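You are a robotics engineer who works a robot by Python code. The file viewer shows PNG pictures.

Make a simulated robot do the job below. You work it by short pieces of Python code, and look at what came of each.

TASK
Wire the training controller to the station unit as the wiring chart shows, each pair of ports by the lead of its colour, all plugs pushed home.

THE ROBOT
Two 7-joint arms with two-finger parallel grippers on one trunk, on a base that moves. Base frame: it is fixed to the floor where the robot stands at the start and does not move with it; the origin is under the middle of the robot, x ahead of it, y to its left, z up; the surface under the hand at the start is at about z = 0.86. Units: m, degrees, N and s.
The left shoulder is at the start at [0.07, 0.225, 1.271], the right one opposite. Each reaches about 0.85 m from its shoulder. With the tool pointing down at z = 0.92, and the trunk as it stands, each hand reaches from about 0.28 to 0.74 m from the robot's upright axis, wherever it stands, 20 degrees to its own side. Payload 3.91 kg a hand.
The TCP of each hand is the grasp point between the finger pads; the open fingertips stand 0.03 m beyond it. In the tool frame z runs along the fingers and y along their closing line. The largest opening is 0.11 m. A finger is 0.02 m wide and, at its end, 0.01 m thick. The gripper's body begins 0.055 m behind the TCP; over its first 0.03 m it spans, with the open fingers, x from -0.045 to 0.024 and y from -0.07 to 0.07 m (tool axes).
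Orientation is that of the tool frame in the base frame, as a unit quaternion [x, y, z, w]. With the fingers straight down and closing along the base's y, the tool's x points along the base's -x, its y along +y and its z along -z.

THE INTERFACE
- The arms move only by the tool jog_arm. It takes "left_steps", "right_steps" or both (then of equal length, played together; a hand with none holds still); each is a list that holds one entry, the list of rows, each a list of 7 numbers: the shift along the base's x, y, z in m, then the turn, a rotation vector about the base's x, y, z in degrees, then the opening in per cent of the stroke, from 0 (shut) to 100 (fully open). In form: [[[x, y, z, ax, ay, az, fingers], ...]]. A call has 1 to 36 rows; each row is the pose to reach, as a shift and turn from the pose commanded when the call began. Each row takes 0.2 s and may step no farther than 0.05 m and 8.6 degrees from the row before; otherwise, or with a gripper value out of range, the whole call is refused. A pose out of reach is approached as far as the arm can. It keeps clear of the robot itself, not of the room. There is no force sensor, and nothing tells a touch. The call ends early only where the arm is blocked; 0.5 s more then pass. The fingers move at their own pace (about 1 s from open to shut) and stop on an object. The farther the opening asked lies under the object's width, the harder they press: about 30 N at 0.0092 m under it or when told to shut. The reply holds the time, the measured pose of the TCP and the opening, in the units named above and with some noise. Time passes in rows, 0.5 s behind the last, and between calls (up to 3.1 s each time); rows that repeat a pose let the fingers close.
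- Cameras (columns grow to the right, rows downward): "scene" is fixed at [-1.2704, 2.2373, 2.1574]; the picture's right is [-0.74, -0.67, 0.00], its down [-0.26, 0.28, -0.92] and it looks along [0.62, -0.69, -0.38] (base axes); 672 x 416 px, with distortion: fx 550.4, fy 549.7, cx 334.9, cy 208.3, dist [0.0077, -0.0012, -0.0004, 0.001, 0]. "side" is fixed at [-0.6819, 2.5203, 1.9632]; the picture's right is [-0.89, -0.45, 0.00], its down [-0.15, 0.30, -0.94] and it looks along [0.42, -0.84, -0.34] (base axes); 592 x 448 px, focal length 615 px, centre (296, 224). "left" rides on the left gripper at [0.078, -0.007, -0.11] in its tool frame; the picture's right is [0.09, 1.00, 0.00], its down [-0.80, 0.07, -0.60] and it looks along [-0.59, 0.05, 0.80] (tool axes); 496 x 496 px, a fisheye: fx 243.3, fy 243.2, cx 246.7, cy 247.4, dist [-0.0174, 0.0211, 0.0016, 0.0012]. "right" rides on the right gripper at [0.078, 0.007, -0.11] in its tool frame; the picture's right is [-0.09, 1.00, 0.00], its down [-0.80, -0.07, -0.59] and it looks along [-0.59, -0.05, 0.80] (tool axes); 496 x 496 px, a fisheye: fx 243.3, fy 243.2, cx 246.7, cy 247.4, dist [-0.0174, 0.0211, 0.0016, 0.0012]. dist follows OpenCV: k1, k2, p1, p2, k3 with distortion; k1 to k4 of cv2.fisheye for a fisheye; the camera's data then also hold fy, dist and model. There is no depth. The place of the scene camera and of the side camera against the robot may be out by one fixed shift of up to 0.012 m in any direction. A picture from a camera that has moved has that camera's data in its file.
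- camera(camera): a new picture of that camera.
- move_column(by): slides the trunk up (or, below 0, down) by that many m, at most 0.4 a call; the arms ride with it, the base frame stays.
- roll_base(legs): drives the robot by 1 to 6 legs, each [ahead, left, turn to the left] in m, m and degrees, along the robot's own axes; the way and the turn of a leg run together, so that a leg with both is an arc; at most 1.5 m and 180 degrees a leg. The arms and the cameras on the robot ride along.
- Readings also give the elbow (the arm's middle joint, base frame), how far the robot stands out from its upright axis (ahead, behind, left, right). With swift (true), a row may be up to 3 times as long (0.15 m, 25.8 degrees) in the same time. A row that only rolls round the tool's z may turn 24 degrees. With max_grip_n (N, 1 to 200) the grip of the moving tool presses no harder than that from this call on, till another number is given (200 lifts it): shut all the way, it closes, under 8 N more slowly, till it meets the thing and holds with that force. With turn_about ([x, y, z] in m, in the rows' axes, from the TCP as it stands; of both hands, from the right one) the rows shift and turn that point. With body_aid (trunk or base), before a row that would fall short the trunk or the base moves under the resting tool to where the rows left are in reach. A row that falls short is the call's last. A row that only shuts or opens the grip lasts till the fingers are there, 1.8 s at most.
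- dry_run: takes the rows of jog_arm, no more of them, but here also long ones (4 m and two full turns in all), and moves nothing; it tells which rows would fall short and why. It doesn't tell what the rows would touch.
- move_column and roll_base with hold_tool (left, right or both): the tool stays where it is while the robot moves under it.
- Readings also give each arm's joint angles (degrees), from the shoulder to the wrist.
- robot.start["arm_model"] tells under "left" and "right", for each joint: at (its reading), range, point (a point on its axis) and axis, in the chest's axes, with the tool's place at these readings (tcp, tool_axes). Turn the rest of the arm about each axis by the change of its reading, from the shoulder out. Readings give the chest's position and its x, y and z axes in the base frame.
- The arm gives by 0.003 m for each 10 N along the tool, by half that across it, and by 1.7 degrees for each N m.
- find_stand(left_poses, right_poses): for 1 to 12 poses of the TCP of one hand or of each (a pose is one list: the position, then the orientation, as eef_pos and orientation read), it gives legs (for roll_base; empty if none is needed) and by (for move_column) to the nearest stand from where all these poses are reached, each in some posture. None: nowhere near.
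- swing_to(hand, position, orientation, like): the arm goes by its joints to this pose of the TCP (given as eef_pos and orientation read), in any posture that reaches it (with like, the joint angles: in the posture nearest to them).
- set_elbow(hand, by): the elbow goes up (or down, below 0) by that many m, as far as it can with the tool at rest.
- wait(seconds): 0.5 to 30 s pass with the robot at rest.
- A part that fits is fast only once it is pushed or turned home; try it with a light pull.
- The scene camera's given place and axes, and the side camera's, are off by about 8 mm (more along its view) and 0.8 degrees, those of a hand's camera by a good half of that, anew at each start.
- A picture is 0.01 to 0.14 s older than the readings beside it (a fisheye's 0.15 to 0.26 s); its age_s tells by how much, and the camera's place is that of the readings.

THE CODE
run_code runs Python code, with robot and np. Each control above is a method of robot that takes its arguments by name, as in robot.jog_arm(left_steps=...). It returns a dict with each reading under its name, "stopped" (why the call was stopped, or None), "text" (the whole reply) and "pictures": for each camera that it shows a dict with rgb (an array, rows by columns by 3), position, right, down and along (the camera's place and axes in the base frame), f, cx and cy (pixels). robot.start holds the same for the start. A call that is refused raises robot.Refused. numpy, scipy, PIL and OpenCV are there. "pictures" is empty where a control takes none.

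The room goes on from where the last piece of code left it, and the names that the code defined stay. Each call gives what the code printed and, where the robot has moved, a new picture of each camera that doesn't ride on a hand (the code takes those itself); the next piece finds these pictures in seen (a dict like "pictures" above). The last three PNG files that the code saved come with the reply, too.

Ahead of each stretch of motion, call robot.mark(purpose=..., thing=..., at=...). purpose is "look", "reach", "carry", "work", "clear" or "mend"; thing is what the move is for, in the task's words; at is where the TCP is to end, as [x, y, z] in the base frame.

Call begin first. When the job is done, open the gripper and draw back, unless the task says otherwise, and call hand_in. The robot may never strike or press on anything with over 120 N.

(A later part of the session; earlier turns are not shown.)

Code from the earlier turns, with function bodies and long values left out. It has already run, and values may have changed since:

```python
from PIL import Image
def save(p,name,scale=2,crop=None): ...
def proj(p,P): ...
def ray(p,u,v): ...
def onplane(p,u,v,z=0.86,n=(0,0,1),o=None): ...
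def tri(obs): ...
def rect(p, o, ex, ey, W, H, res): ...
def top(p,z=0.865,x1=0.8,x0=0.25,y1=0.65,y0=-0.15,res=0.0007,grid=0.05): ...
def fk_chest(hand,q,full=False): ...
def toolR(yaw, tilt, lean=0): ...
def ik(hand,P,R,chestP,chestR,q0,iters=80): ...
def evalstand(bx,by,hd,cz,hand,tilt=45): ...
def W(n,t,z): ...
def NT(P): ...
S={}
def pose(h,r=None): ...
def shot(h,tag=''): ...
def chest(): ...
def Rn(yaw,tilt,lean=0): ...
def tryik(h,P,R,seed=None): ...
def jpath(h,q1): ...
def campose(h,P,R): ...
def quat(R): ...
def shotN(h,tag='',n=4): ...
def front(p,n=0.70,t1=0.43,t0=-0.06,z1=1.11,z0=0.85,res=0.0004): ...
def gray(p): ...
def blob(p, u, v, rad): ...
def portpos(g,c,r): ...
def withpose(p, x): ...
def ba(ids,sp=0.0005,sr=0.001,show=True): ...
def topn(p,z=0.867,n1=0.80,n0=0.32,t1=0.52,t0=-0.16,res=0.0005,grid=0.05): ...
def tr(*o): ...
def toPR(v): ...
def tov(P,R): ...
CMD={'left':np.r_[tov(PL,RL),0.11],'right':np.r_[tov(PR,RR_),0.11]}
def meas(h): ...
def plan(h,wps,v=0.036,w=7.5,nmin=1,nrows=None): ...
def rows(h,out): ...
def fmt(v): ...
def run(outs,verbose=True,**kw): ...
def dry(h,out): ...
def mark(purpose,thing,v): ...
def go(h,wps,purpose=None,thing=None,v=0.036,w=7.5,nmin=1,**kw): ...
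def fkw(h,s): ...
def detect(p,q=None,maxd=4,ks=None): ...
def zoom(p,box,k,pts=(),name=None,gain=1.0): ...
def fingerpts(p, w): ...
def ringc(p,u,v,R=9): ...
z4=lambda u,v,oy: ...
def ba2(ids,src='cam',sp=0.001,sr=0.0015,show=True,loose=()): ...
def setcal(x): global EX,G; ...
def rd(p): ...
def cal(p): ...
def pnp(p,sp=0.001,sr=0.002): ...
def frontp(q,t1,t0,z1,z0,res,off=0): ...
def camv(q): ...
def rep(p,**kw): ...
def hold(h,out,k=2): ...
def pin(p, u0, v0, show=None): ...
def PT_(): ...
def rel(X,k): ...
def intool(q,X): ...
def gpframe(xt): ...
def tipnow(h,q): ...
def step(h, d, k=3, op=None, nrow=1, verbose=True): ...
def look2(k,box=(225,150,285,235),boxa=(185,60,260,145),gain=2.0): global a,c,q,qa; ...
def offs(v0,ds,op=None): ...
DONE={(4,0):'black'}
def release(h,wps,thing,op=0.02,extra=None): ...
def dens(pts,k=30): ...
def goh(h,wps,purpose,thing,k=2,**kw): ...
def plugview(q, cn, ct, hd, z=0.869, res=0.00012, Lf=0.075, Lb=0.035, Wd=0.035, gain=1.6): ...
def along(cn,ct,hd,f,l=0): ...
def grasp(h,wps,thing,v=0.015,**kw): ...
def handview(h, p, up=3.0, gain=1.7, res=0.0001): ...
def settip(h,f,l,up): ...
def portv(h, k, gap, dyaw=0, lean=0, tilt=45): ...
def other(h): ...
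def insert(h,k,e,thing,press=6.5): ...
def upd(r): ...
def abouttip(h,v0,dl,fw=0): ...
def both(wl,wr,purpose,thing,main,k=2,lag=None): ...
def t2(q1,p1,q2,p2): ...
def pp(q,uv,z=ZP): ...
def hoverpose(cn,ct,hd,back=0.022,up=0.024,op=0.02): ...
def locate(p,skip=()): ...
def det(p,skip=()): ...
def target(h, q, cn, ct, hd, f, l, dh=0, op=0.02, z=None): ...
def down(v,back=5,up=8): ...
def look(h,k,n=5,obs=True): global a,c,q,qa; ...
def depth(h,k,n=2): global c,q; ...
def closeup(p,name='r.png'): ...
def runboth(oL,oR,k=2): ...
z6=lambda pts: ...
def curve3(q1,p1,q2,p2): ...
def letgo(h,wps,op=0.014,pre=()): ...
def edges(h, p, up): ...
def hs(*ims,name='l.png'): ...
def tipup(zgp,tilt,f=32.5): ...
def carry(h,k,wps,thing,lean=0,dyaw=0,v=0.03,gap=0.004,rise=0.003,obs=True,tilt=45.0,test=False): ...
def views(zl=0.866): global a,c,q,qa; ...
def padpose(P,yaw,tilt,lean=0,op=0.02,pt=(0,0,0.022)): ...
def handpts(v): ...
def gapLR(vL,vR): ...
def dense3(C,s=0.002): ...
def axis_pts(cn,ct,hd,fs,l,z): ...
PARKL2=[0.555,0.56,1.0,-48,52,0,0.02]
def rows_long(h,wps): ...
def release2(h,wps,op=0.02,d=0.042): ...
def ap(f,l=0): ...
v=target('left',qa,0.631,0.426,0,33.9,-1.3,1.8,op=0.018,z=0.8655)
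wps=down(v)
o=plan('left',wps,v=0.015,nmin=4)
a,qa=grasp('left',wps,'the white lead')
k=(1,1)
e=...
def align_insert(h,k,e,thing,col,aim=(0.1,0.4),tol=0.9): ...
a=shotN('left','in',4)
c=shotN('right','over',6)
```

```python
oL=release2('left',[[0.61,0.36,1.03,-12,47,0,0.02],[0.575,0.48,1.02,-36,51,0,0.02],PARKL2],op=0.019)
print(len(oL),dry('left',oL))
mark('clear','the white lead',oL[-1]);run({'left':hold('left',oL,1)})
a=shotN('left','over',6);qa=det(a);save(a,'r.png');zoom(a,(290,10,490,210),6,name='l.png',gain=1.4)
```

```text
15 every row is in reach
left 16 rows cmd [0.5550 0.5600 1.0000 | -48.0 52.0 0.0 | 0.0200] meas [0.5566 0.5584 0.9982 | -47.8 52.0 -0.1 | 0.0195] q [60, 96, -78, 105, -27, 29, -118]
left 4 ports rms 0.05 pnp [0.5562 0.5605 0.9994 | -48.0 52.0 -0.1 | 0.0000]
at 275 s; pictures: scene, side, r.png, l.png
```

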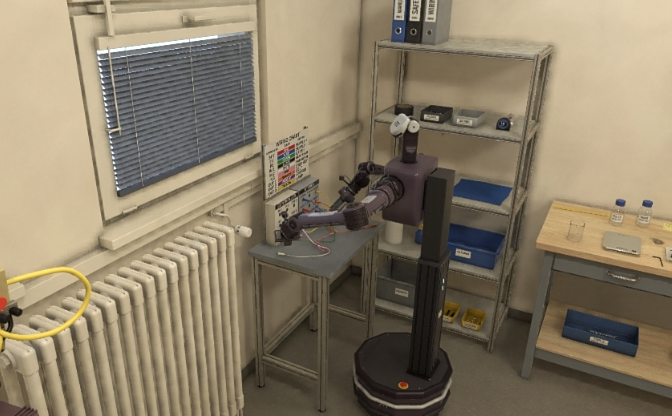

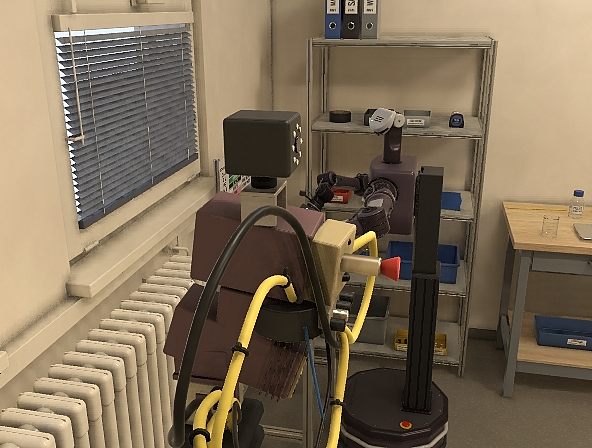

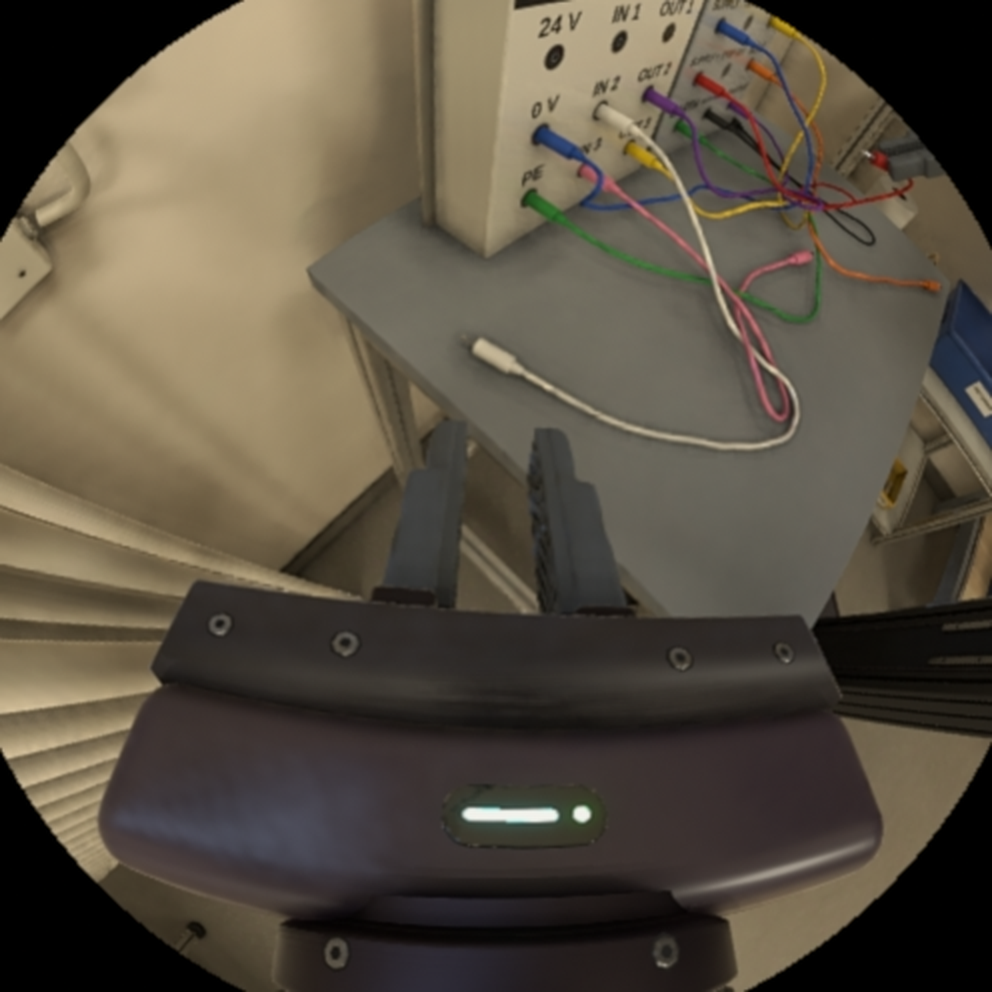

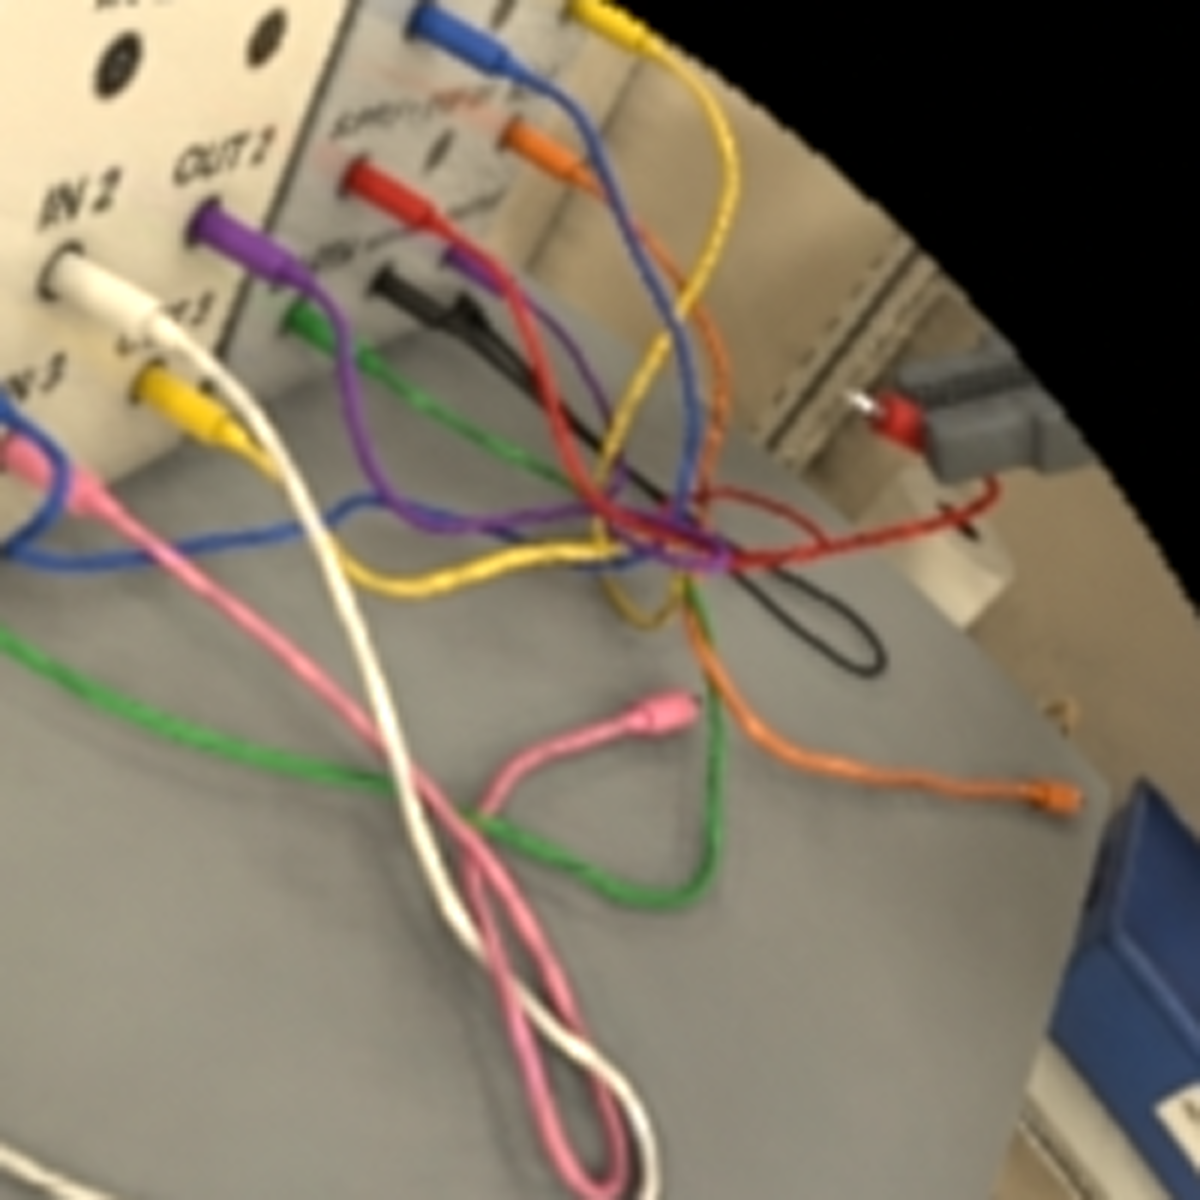

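```python
k=(0,2)
pv=portv('right',k,0.004,lean=10)
oall=plan('right',[[0.54,0.225,1.03,30,45,3,0],[0.58,0.32,1.04,14,45,7,0],[0.63,0.357,1.034,3,45,10,0],pv+[-0.02,0,0.003,0,0,0,0],pv],v=0.026)
print(len(oall),dry('right',np.vstack([oall,offs(pv,[(15,0,0),(34,0,0)])])),min(gapLR(CMD['left'],v_) for v_ in oall))
i1=int(np.argmax(oall[:,0]>0.58));print(i1,fmt(oall[i1]))
mark('carry','the red lead',pv);run({'right':oall[:i1+1]})
a=shotN('left','over',6);qa=det(a);zoom(a,(290,10,490,210),6,name='l.png',gain=1.4)
```

```text
14 every row is in reach 0.1301935632609695
8 [0.5870 0.3282 1.0397 | 12.0 45.0 7.6 | 0.0000]
right 9 rows cmd [0.5870 0.3282 1.0397 | 12.0 45.0 7.6 | 0.0000] meas [0.5861 0.3273 1.0398 | 12.3 44.8 7.7 | 0.0105] q [79, 4, -79, 94, -78, -52, -22]
left 4 ports rms 0.07 pnp [0.5557 0.5609 0.9993 | -47.9 52.0 -0.2 | 0.0000]
at 278 s; pictures: scene, side, l.png
```

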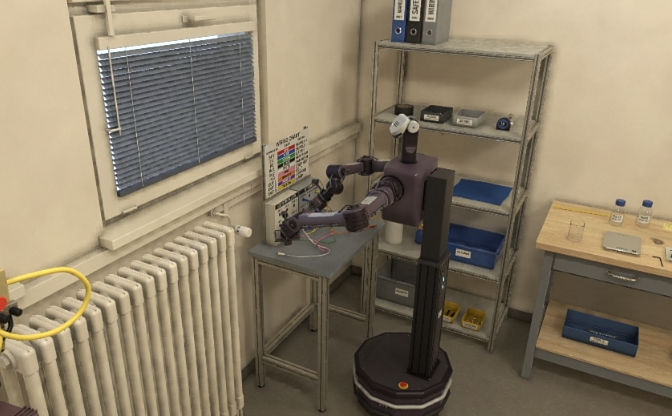

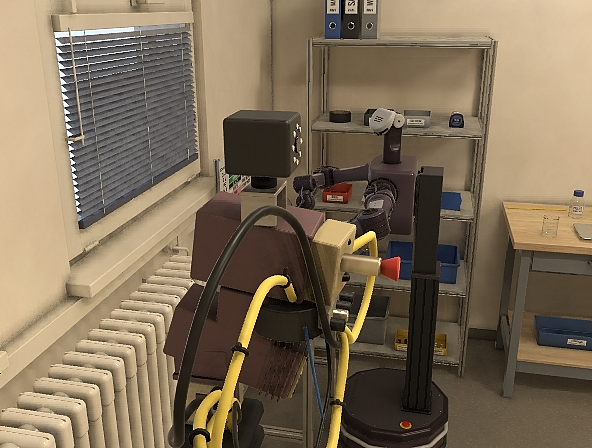

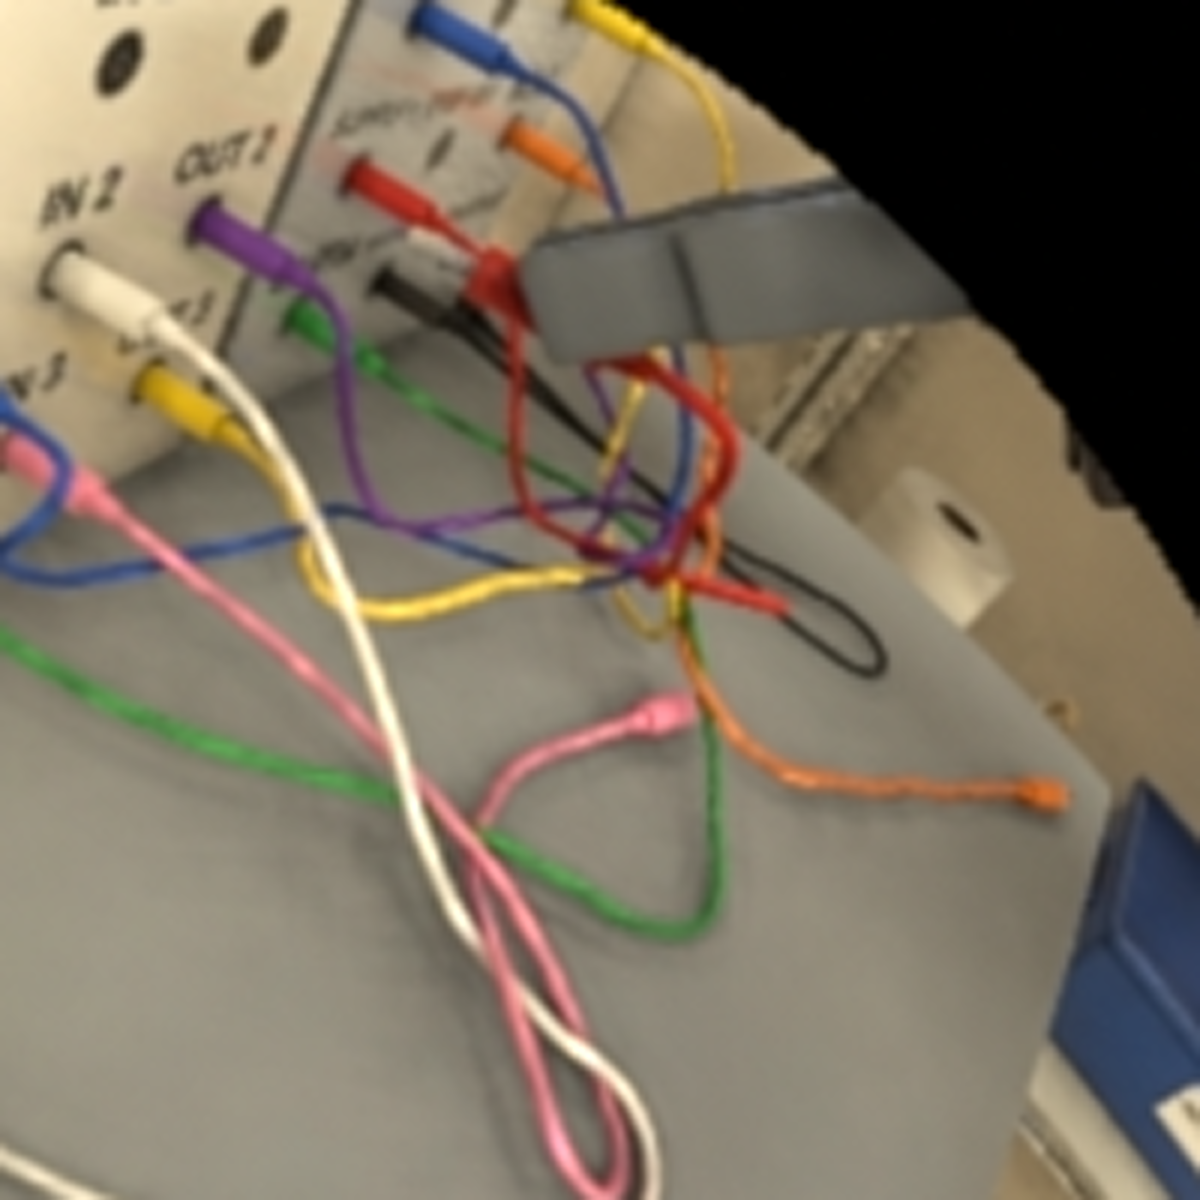

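```python
run({'right':hold('right',oall[i1+1:],2)});e=look('right',k);print(e)
zoom(a,(260,0,460,200),6,name='l.png',gain=1.4)
```

```text
right 7 rows cmd [0.6725 0.3619 1.0247 | 0.7 45.0 10.0 | 0.0000] meas [0.6716 0.3602 1.0254 | 1.1 44.9 9.9 | 0.0105] q [81, -8, -82, 67, -64, -50, -29]
tip [-4.39  1.38  0.64] [0.6721 0.3630 1.0254 | 1.1 44.9 10.0 | 0.0000] 2 ports rms 0.02
obs box 232 0 0 ports rms 0.00 1 mm up = px [ 1.4 -7.2]
[-4.39  1.38  0.64]
at 280 s; pictures: scene, side, r.png, l.png
```

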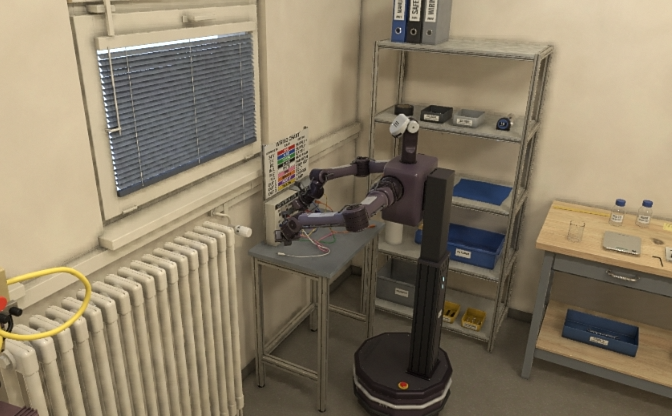

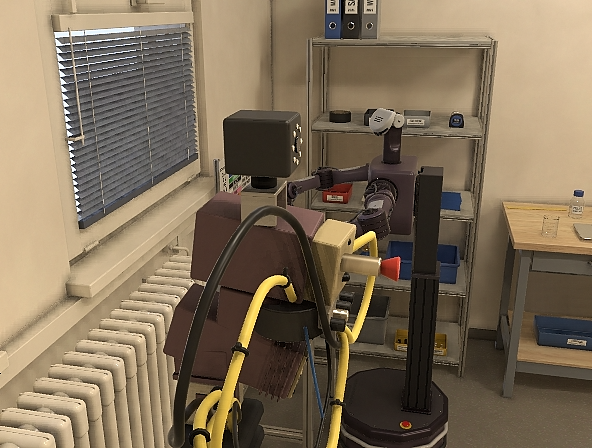

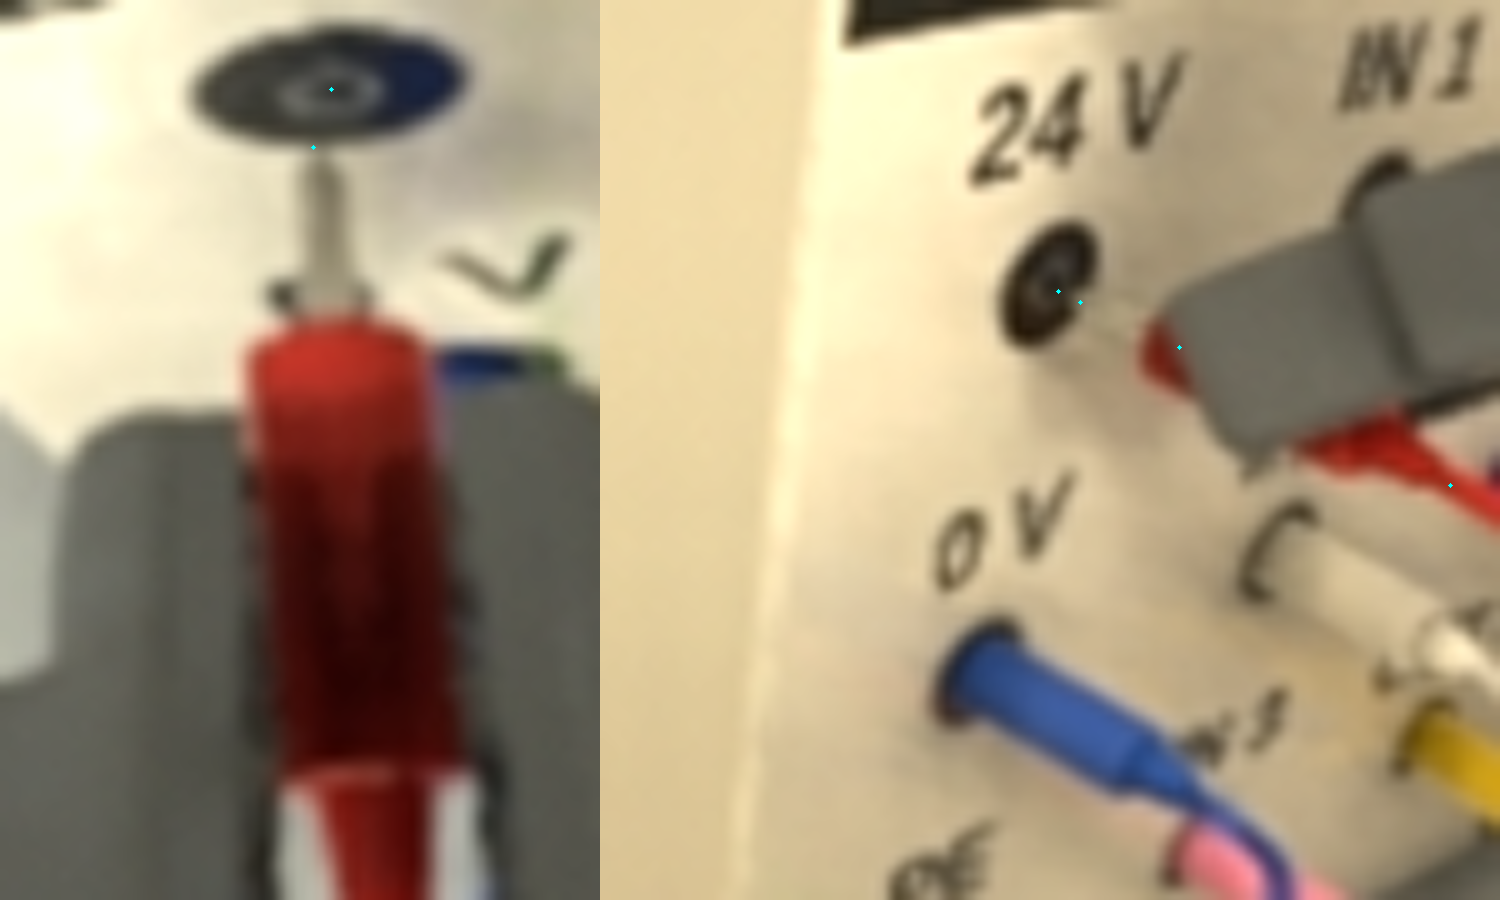

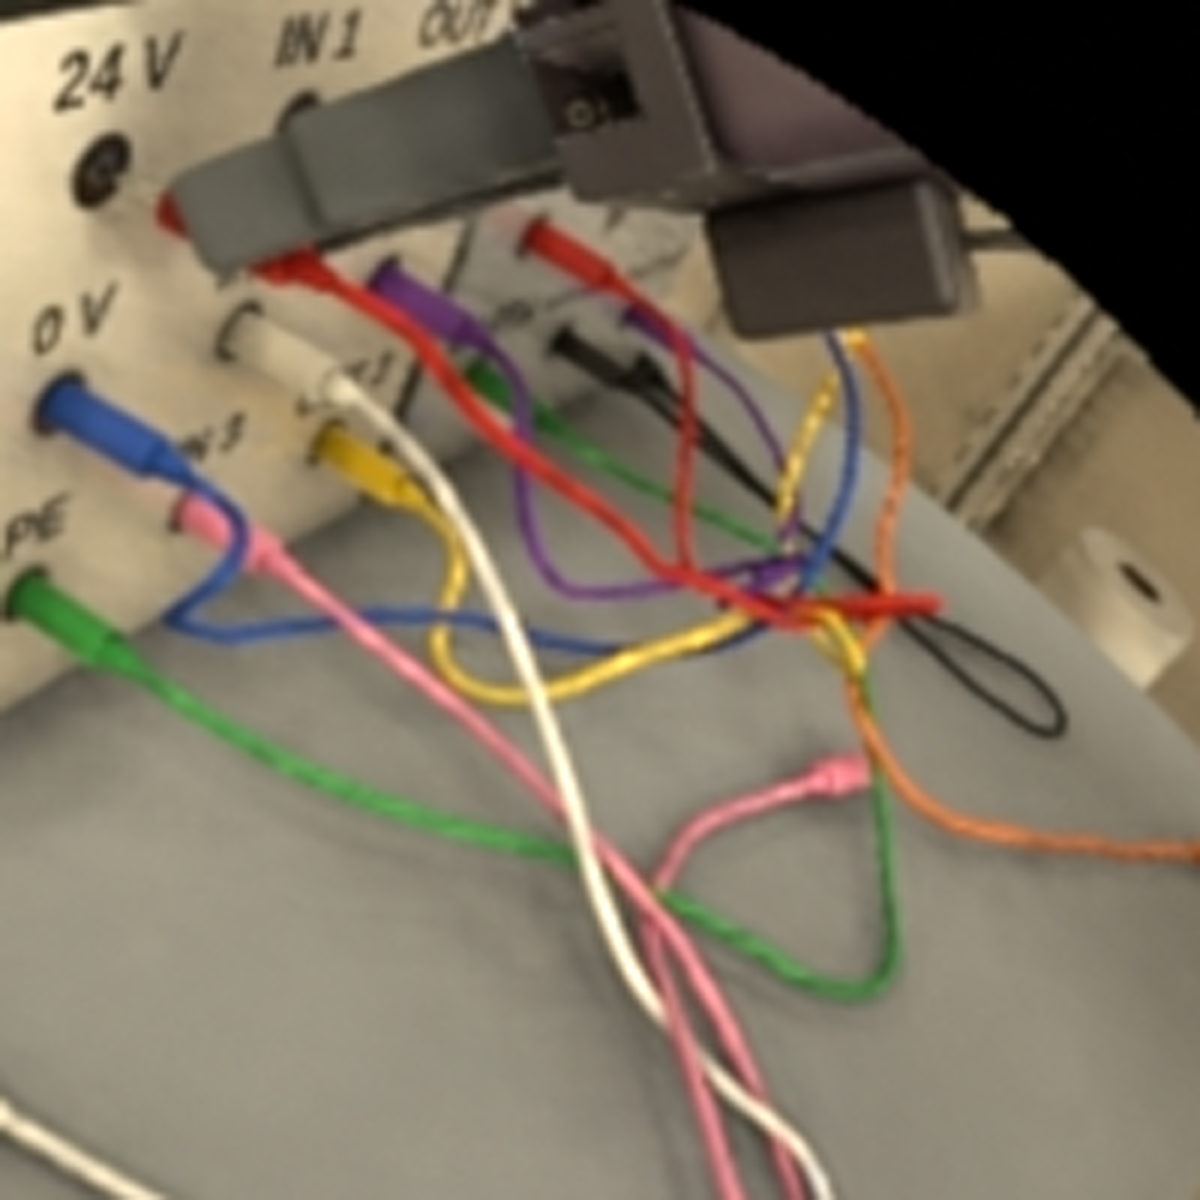

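```python
settip('right',34.0,0.15,1.9)
e=look('right',k,obs=False)
ok=align_insert('right',k,e,'the red lead','red',aim=(0.1,0.3))
c=shotN('right','in',4);closeup(c,'r.png')
a=shotN('left','over',6);qa=det(a);zoom(a,(260,0,460,200),6,name='l.png',gain=1.4)
```

```text
tip [-4.42  0.86  0.58] [0.6720 0.3630 1.0254 | 1.1 44.9 10.0 | 0.0000] 2 ports rms 0.01
right 3 rows cmd [0.6745 0.3611 1.0244 | 0.7 45.0 10.0 | 0.0000] meas [0.6737 0.3614 1.0255 | 1.1 44.9 9.9 | 0.0105] q [81, -8, -83, 67, -64, -50, -29]
tip [-3.64 -0.42 -0.44] [0.6728 0.3618 1.0244 | 1.0 44.9 9.9 | 0.0000] 2 ports rms 0.02
right 5 rows cmd [0.6851 0.3616 1.0249 | 0.7 45.0 10.0 | 0.0000] meas [0.6826 0.3603 1.0254 | 1.0 44.8 9.8 | 0.0105] q [82, -8, -83, 64, -62, -49, -32]
  tip [ 6.36 -0.17 -0.01] 2 ports rms 0.01 tilt 44.8
right 5 rows cmd [0.6990 0.3618 1.0249 | 0.7 45.0 10.0 | 0.0000] meas [0.6897 0.3616 1.0247 | 1.1 44.2 9.7 | 0.0105] q [82, -9, -83, 61, -61, -47, -34]
  tip [14.3   0.18  0.04] 2 ports rms 0.02 tilt 44.2
right 3 rows cmd [0.6904 0.3617 1.0249 | 0.7 45.0 10.0 | 0.0000] meas [0.6897 0.3617 1.0244 | 0.7 44.9 9.9 | 0.0105] q [82, -8, -83, 63, -61, -48, -33]
  tip [14.72 -0.1  -0.58] 2 ports rms 0.00 tilt 45.0
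holds
left 0 ports rms 0.00 pnp [0.5561 0.5586 0.9987 | -47.9 51.9 -0.1 | 0.0000]
at 284 s; pictures: scene, side, r.png, l.png
```

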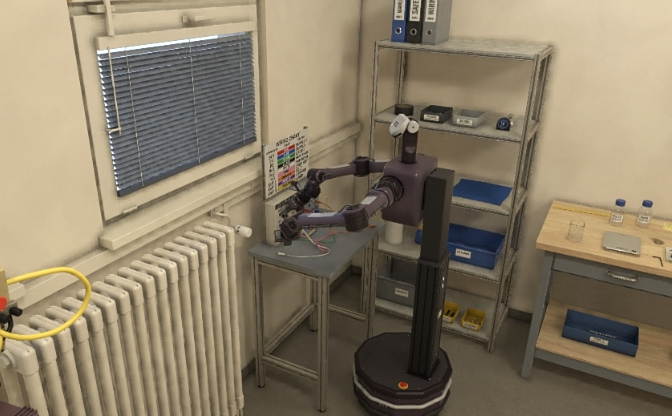

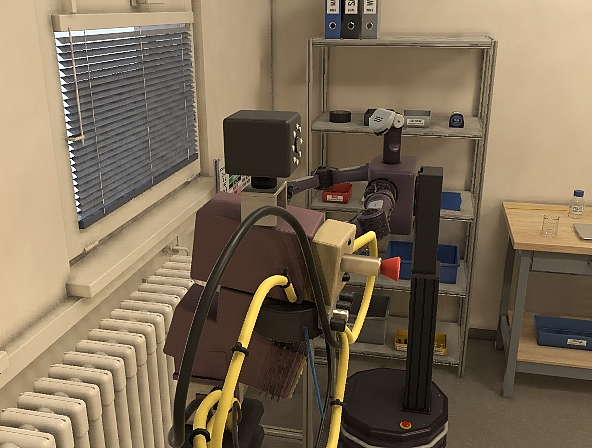

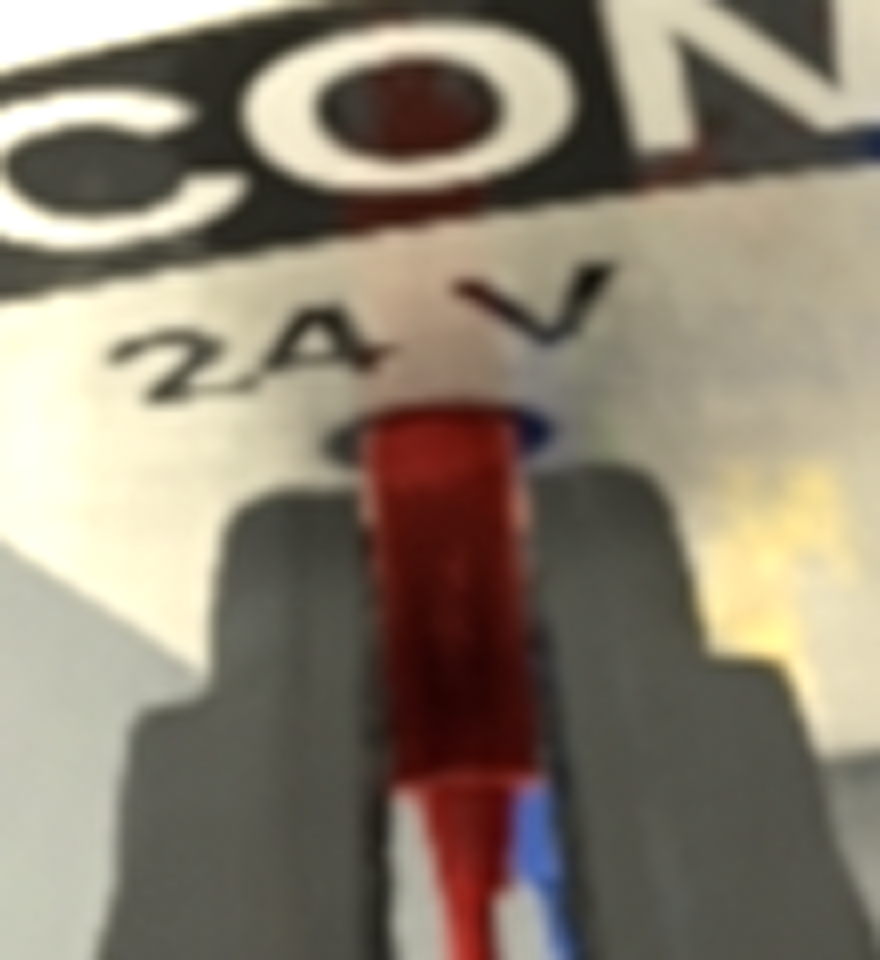

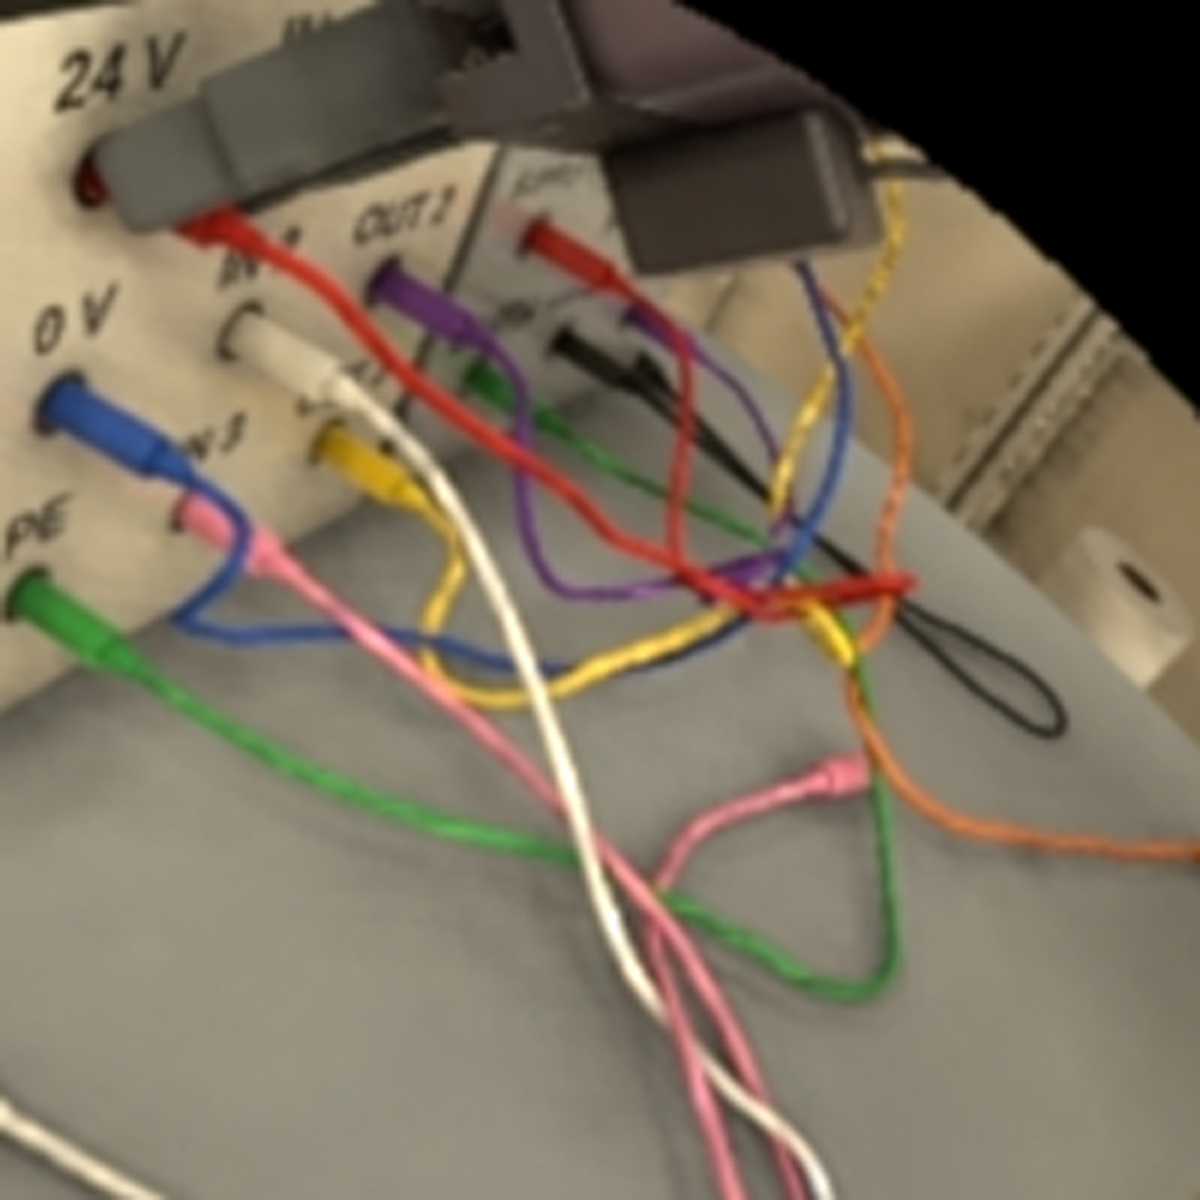

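```python
run({'right':hold('right',offs(CMD['right'],[(-2.2,0,0)]),2)});e3=depth('right',k,4)
print(DONE)
```

```text
right 3 rows cmd [0.6882 0.3617 1.0249 | 0.7 45.0 10.0 | 0.0000] meas [0.6895 0.3615 1.0252 | 0.7 45.2 10.1 | 0.0105] q [82, -8, -83, 63, -61, -49, -32]
  tip [1.437e+01 1.000e-02 1.000e-02] 2 ports rms 0.01 tilt 45.2
{(4, 0): 'black', (5, 0): 'purple', (2, 0): 'yellow', (5, 1): 'orange', (5, 2): 'yellow', (0, 1): 'blue', (2, 1): 'purple', (3, 0): 'green', (3, 1): 'red', (3, 2): 'blue', (0, 0): 'green', (1, 0): 'pink', (1, 1): 'white', (0, 2): 'red'}
at 285 s; pictures: scene, side
```

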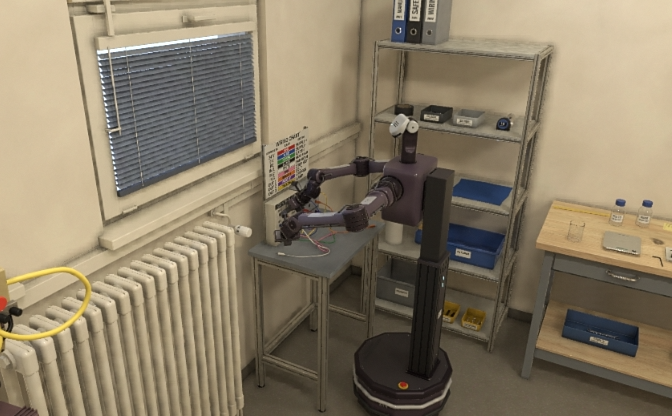

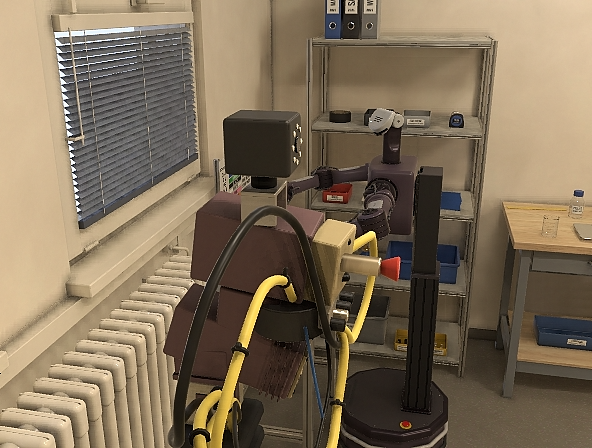

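```python
WR2=[0.51,-0.02,0.99,48,52,0,0.02]
oR=release2('right',[[0.59,0.28,1.085,10,46,7,0.02],[0.53,0.11,1.06,32,49,2,0.02],WR2],op=0.019)
print(len(oR),dry('right',oR))
mark('clear','the red lead',oR[-1]);run({'right':hold('right',oR,2)})
a=shotN('left','over',6);qa=det(a);c=shotN('right','over',6);q=det(c);save(a,'l.png');save(c,'r.png');print(NT(S['right_elbow']))
```

```text
19 every row is in reach
right 21 rows cmd [0.5100 -0.0200 0.9900 | 48.0 52.0 0.0 | 0.0200] meas [0.5110 -0.0194 0.9878 | 47.8 52.0 -0.1 | 0.0195] q [70, 93, -93, 129, -20, 2, -110]
left 3 ports rms 0.05 pnp [0.5566 0.5584 0.9998 | -48.0 51.5 -0.0 | 0.0000]
right 2 ports rms 0.03 pnp [0.5111 -0.0208 0.9888 | 47.8 52.0 -0.2 | 0.0000]
[ 0.13515207 -0.34004613  1.27      ]
at 290 s; pictures: scene, side, l.png, r.png
```

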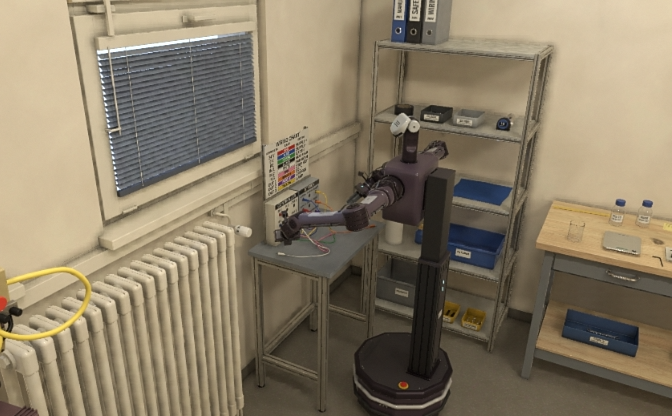

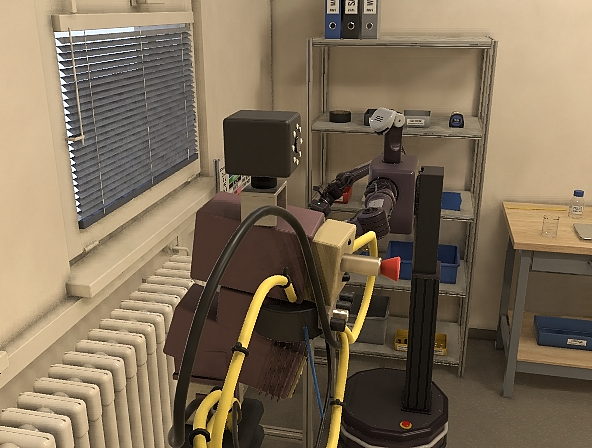

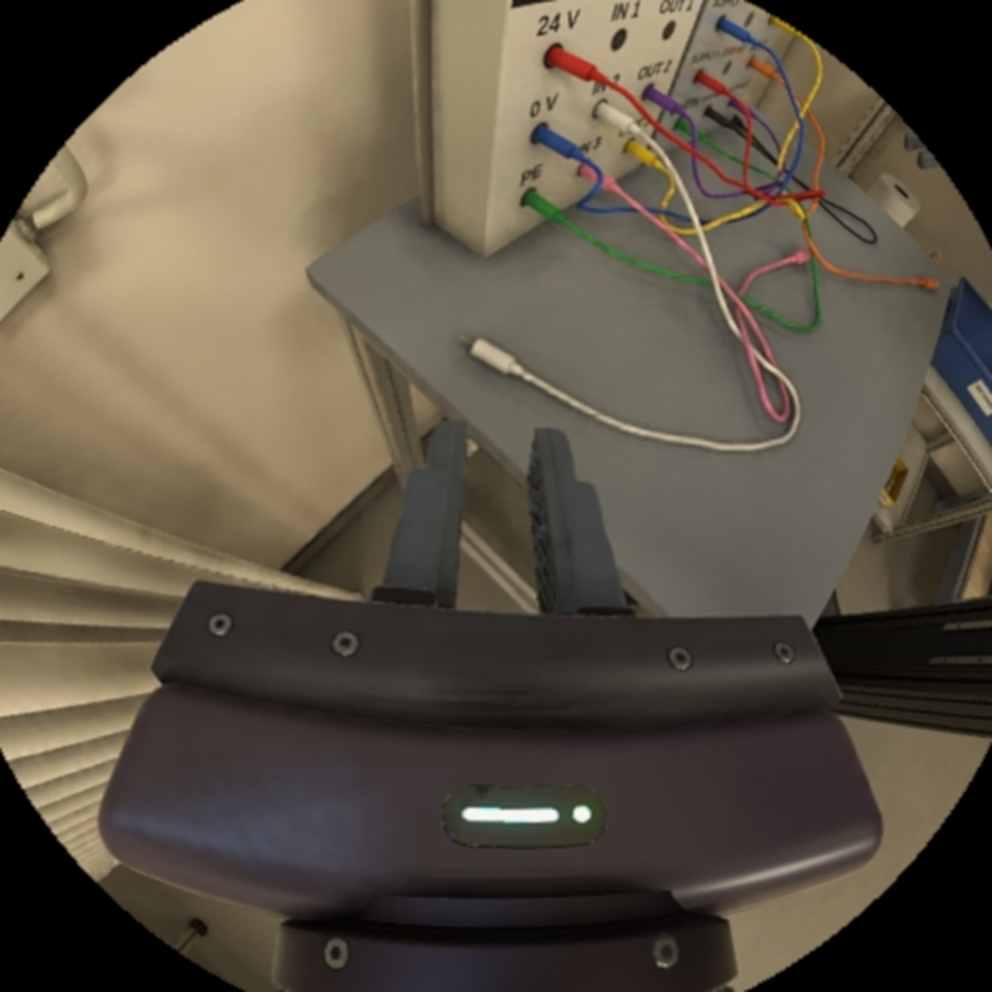

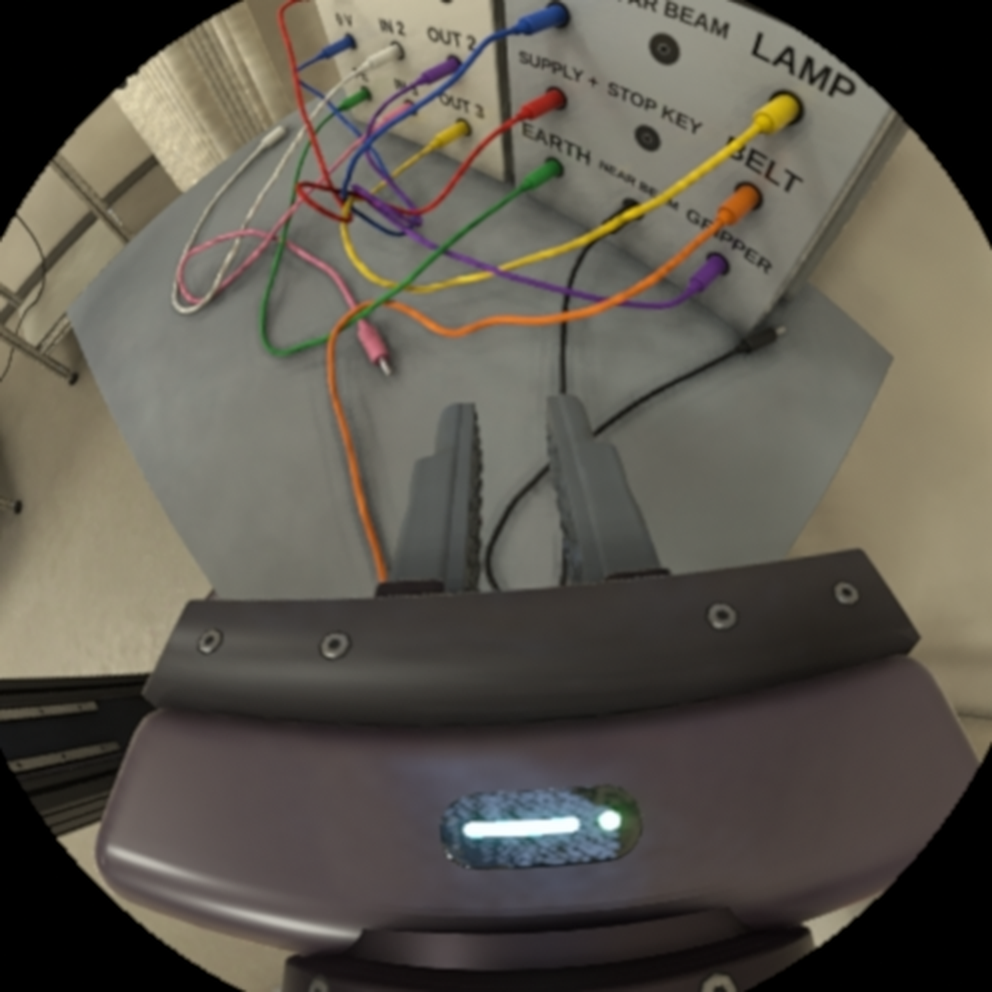

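```python
A=topn(q,n1=0.75,n0=0.36,t1=0.42,t0=-0.16,res=0.0005);Image.fromarray(np.clip(A*1.3,0,255).astype(np.uint8)).save('l.png')
zoom(c,(80,70,260,215),7,name='r.png',gain=1.25)
zoom(a,(330,75,480,225),8,name='p.png',gain=1.4)
print('pinkA',pp(q,(389,375)),pp(q,(367,331)),pp(qa,(795,259)),t2(q,(367,331),qa,(795,259)))
print('orangeB',pp(qa,(920,283)),pp(qa,(938,284)),'whiteB',pp(qa,(462,337)),pp(qa,(510,365)))
print('blackA',pp(q,(786,330)),pp(q,(748,345)))
```

```text
pinkA [0.52499361 0.10529831 0.869     ] [0.53755569 0.14410829 0.869     ] [0.53586397 0.14795251 0.869     ] (array([0.5369, 0.1452, 0.8675]), np.float64(0.5))
orangeB [ 0.39848542 -0.04063429  0.869     ] [ 0.37242534 -0.08659328  0.869     ] whiteB [0.66415146 0.47096434 0.869     ] [0.62608775 0.46273143 0.869     ]
blackA [ 0.74338764 -0.06498639  0.869     ] [ 0.70692448 -0.05020388  0.869     ]
at 290 s; pictures: l.png, r.png, p.png
```

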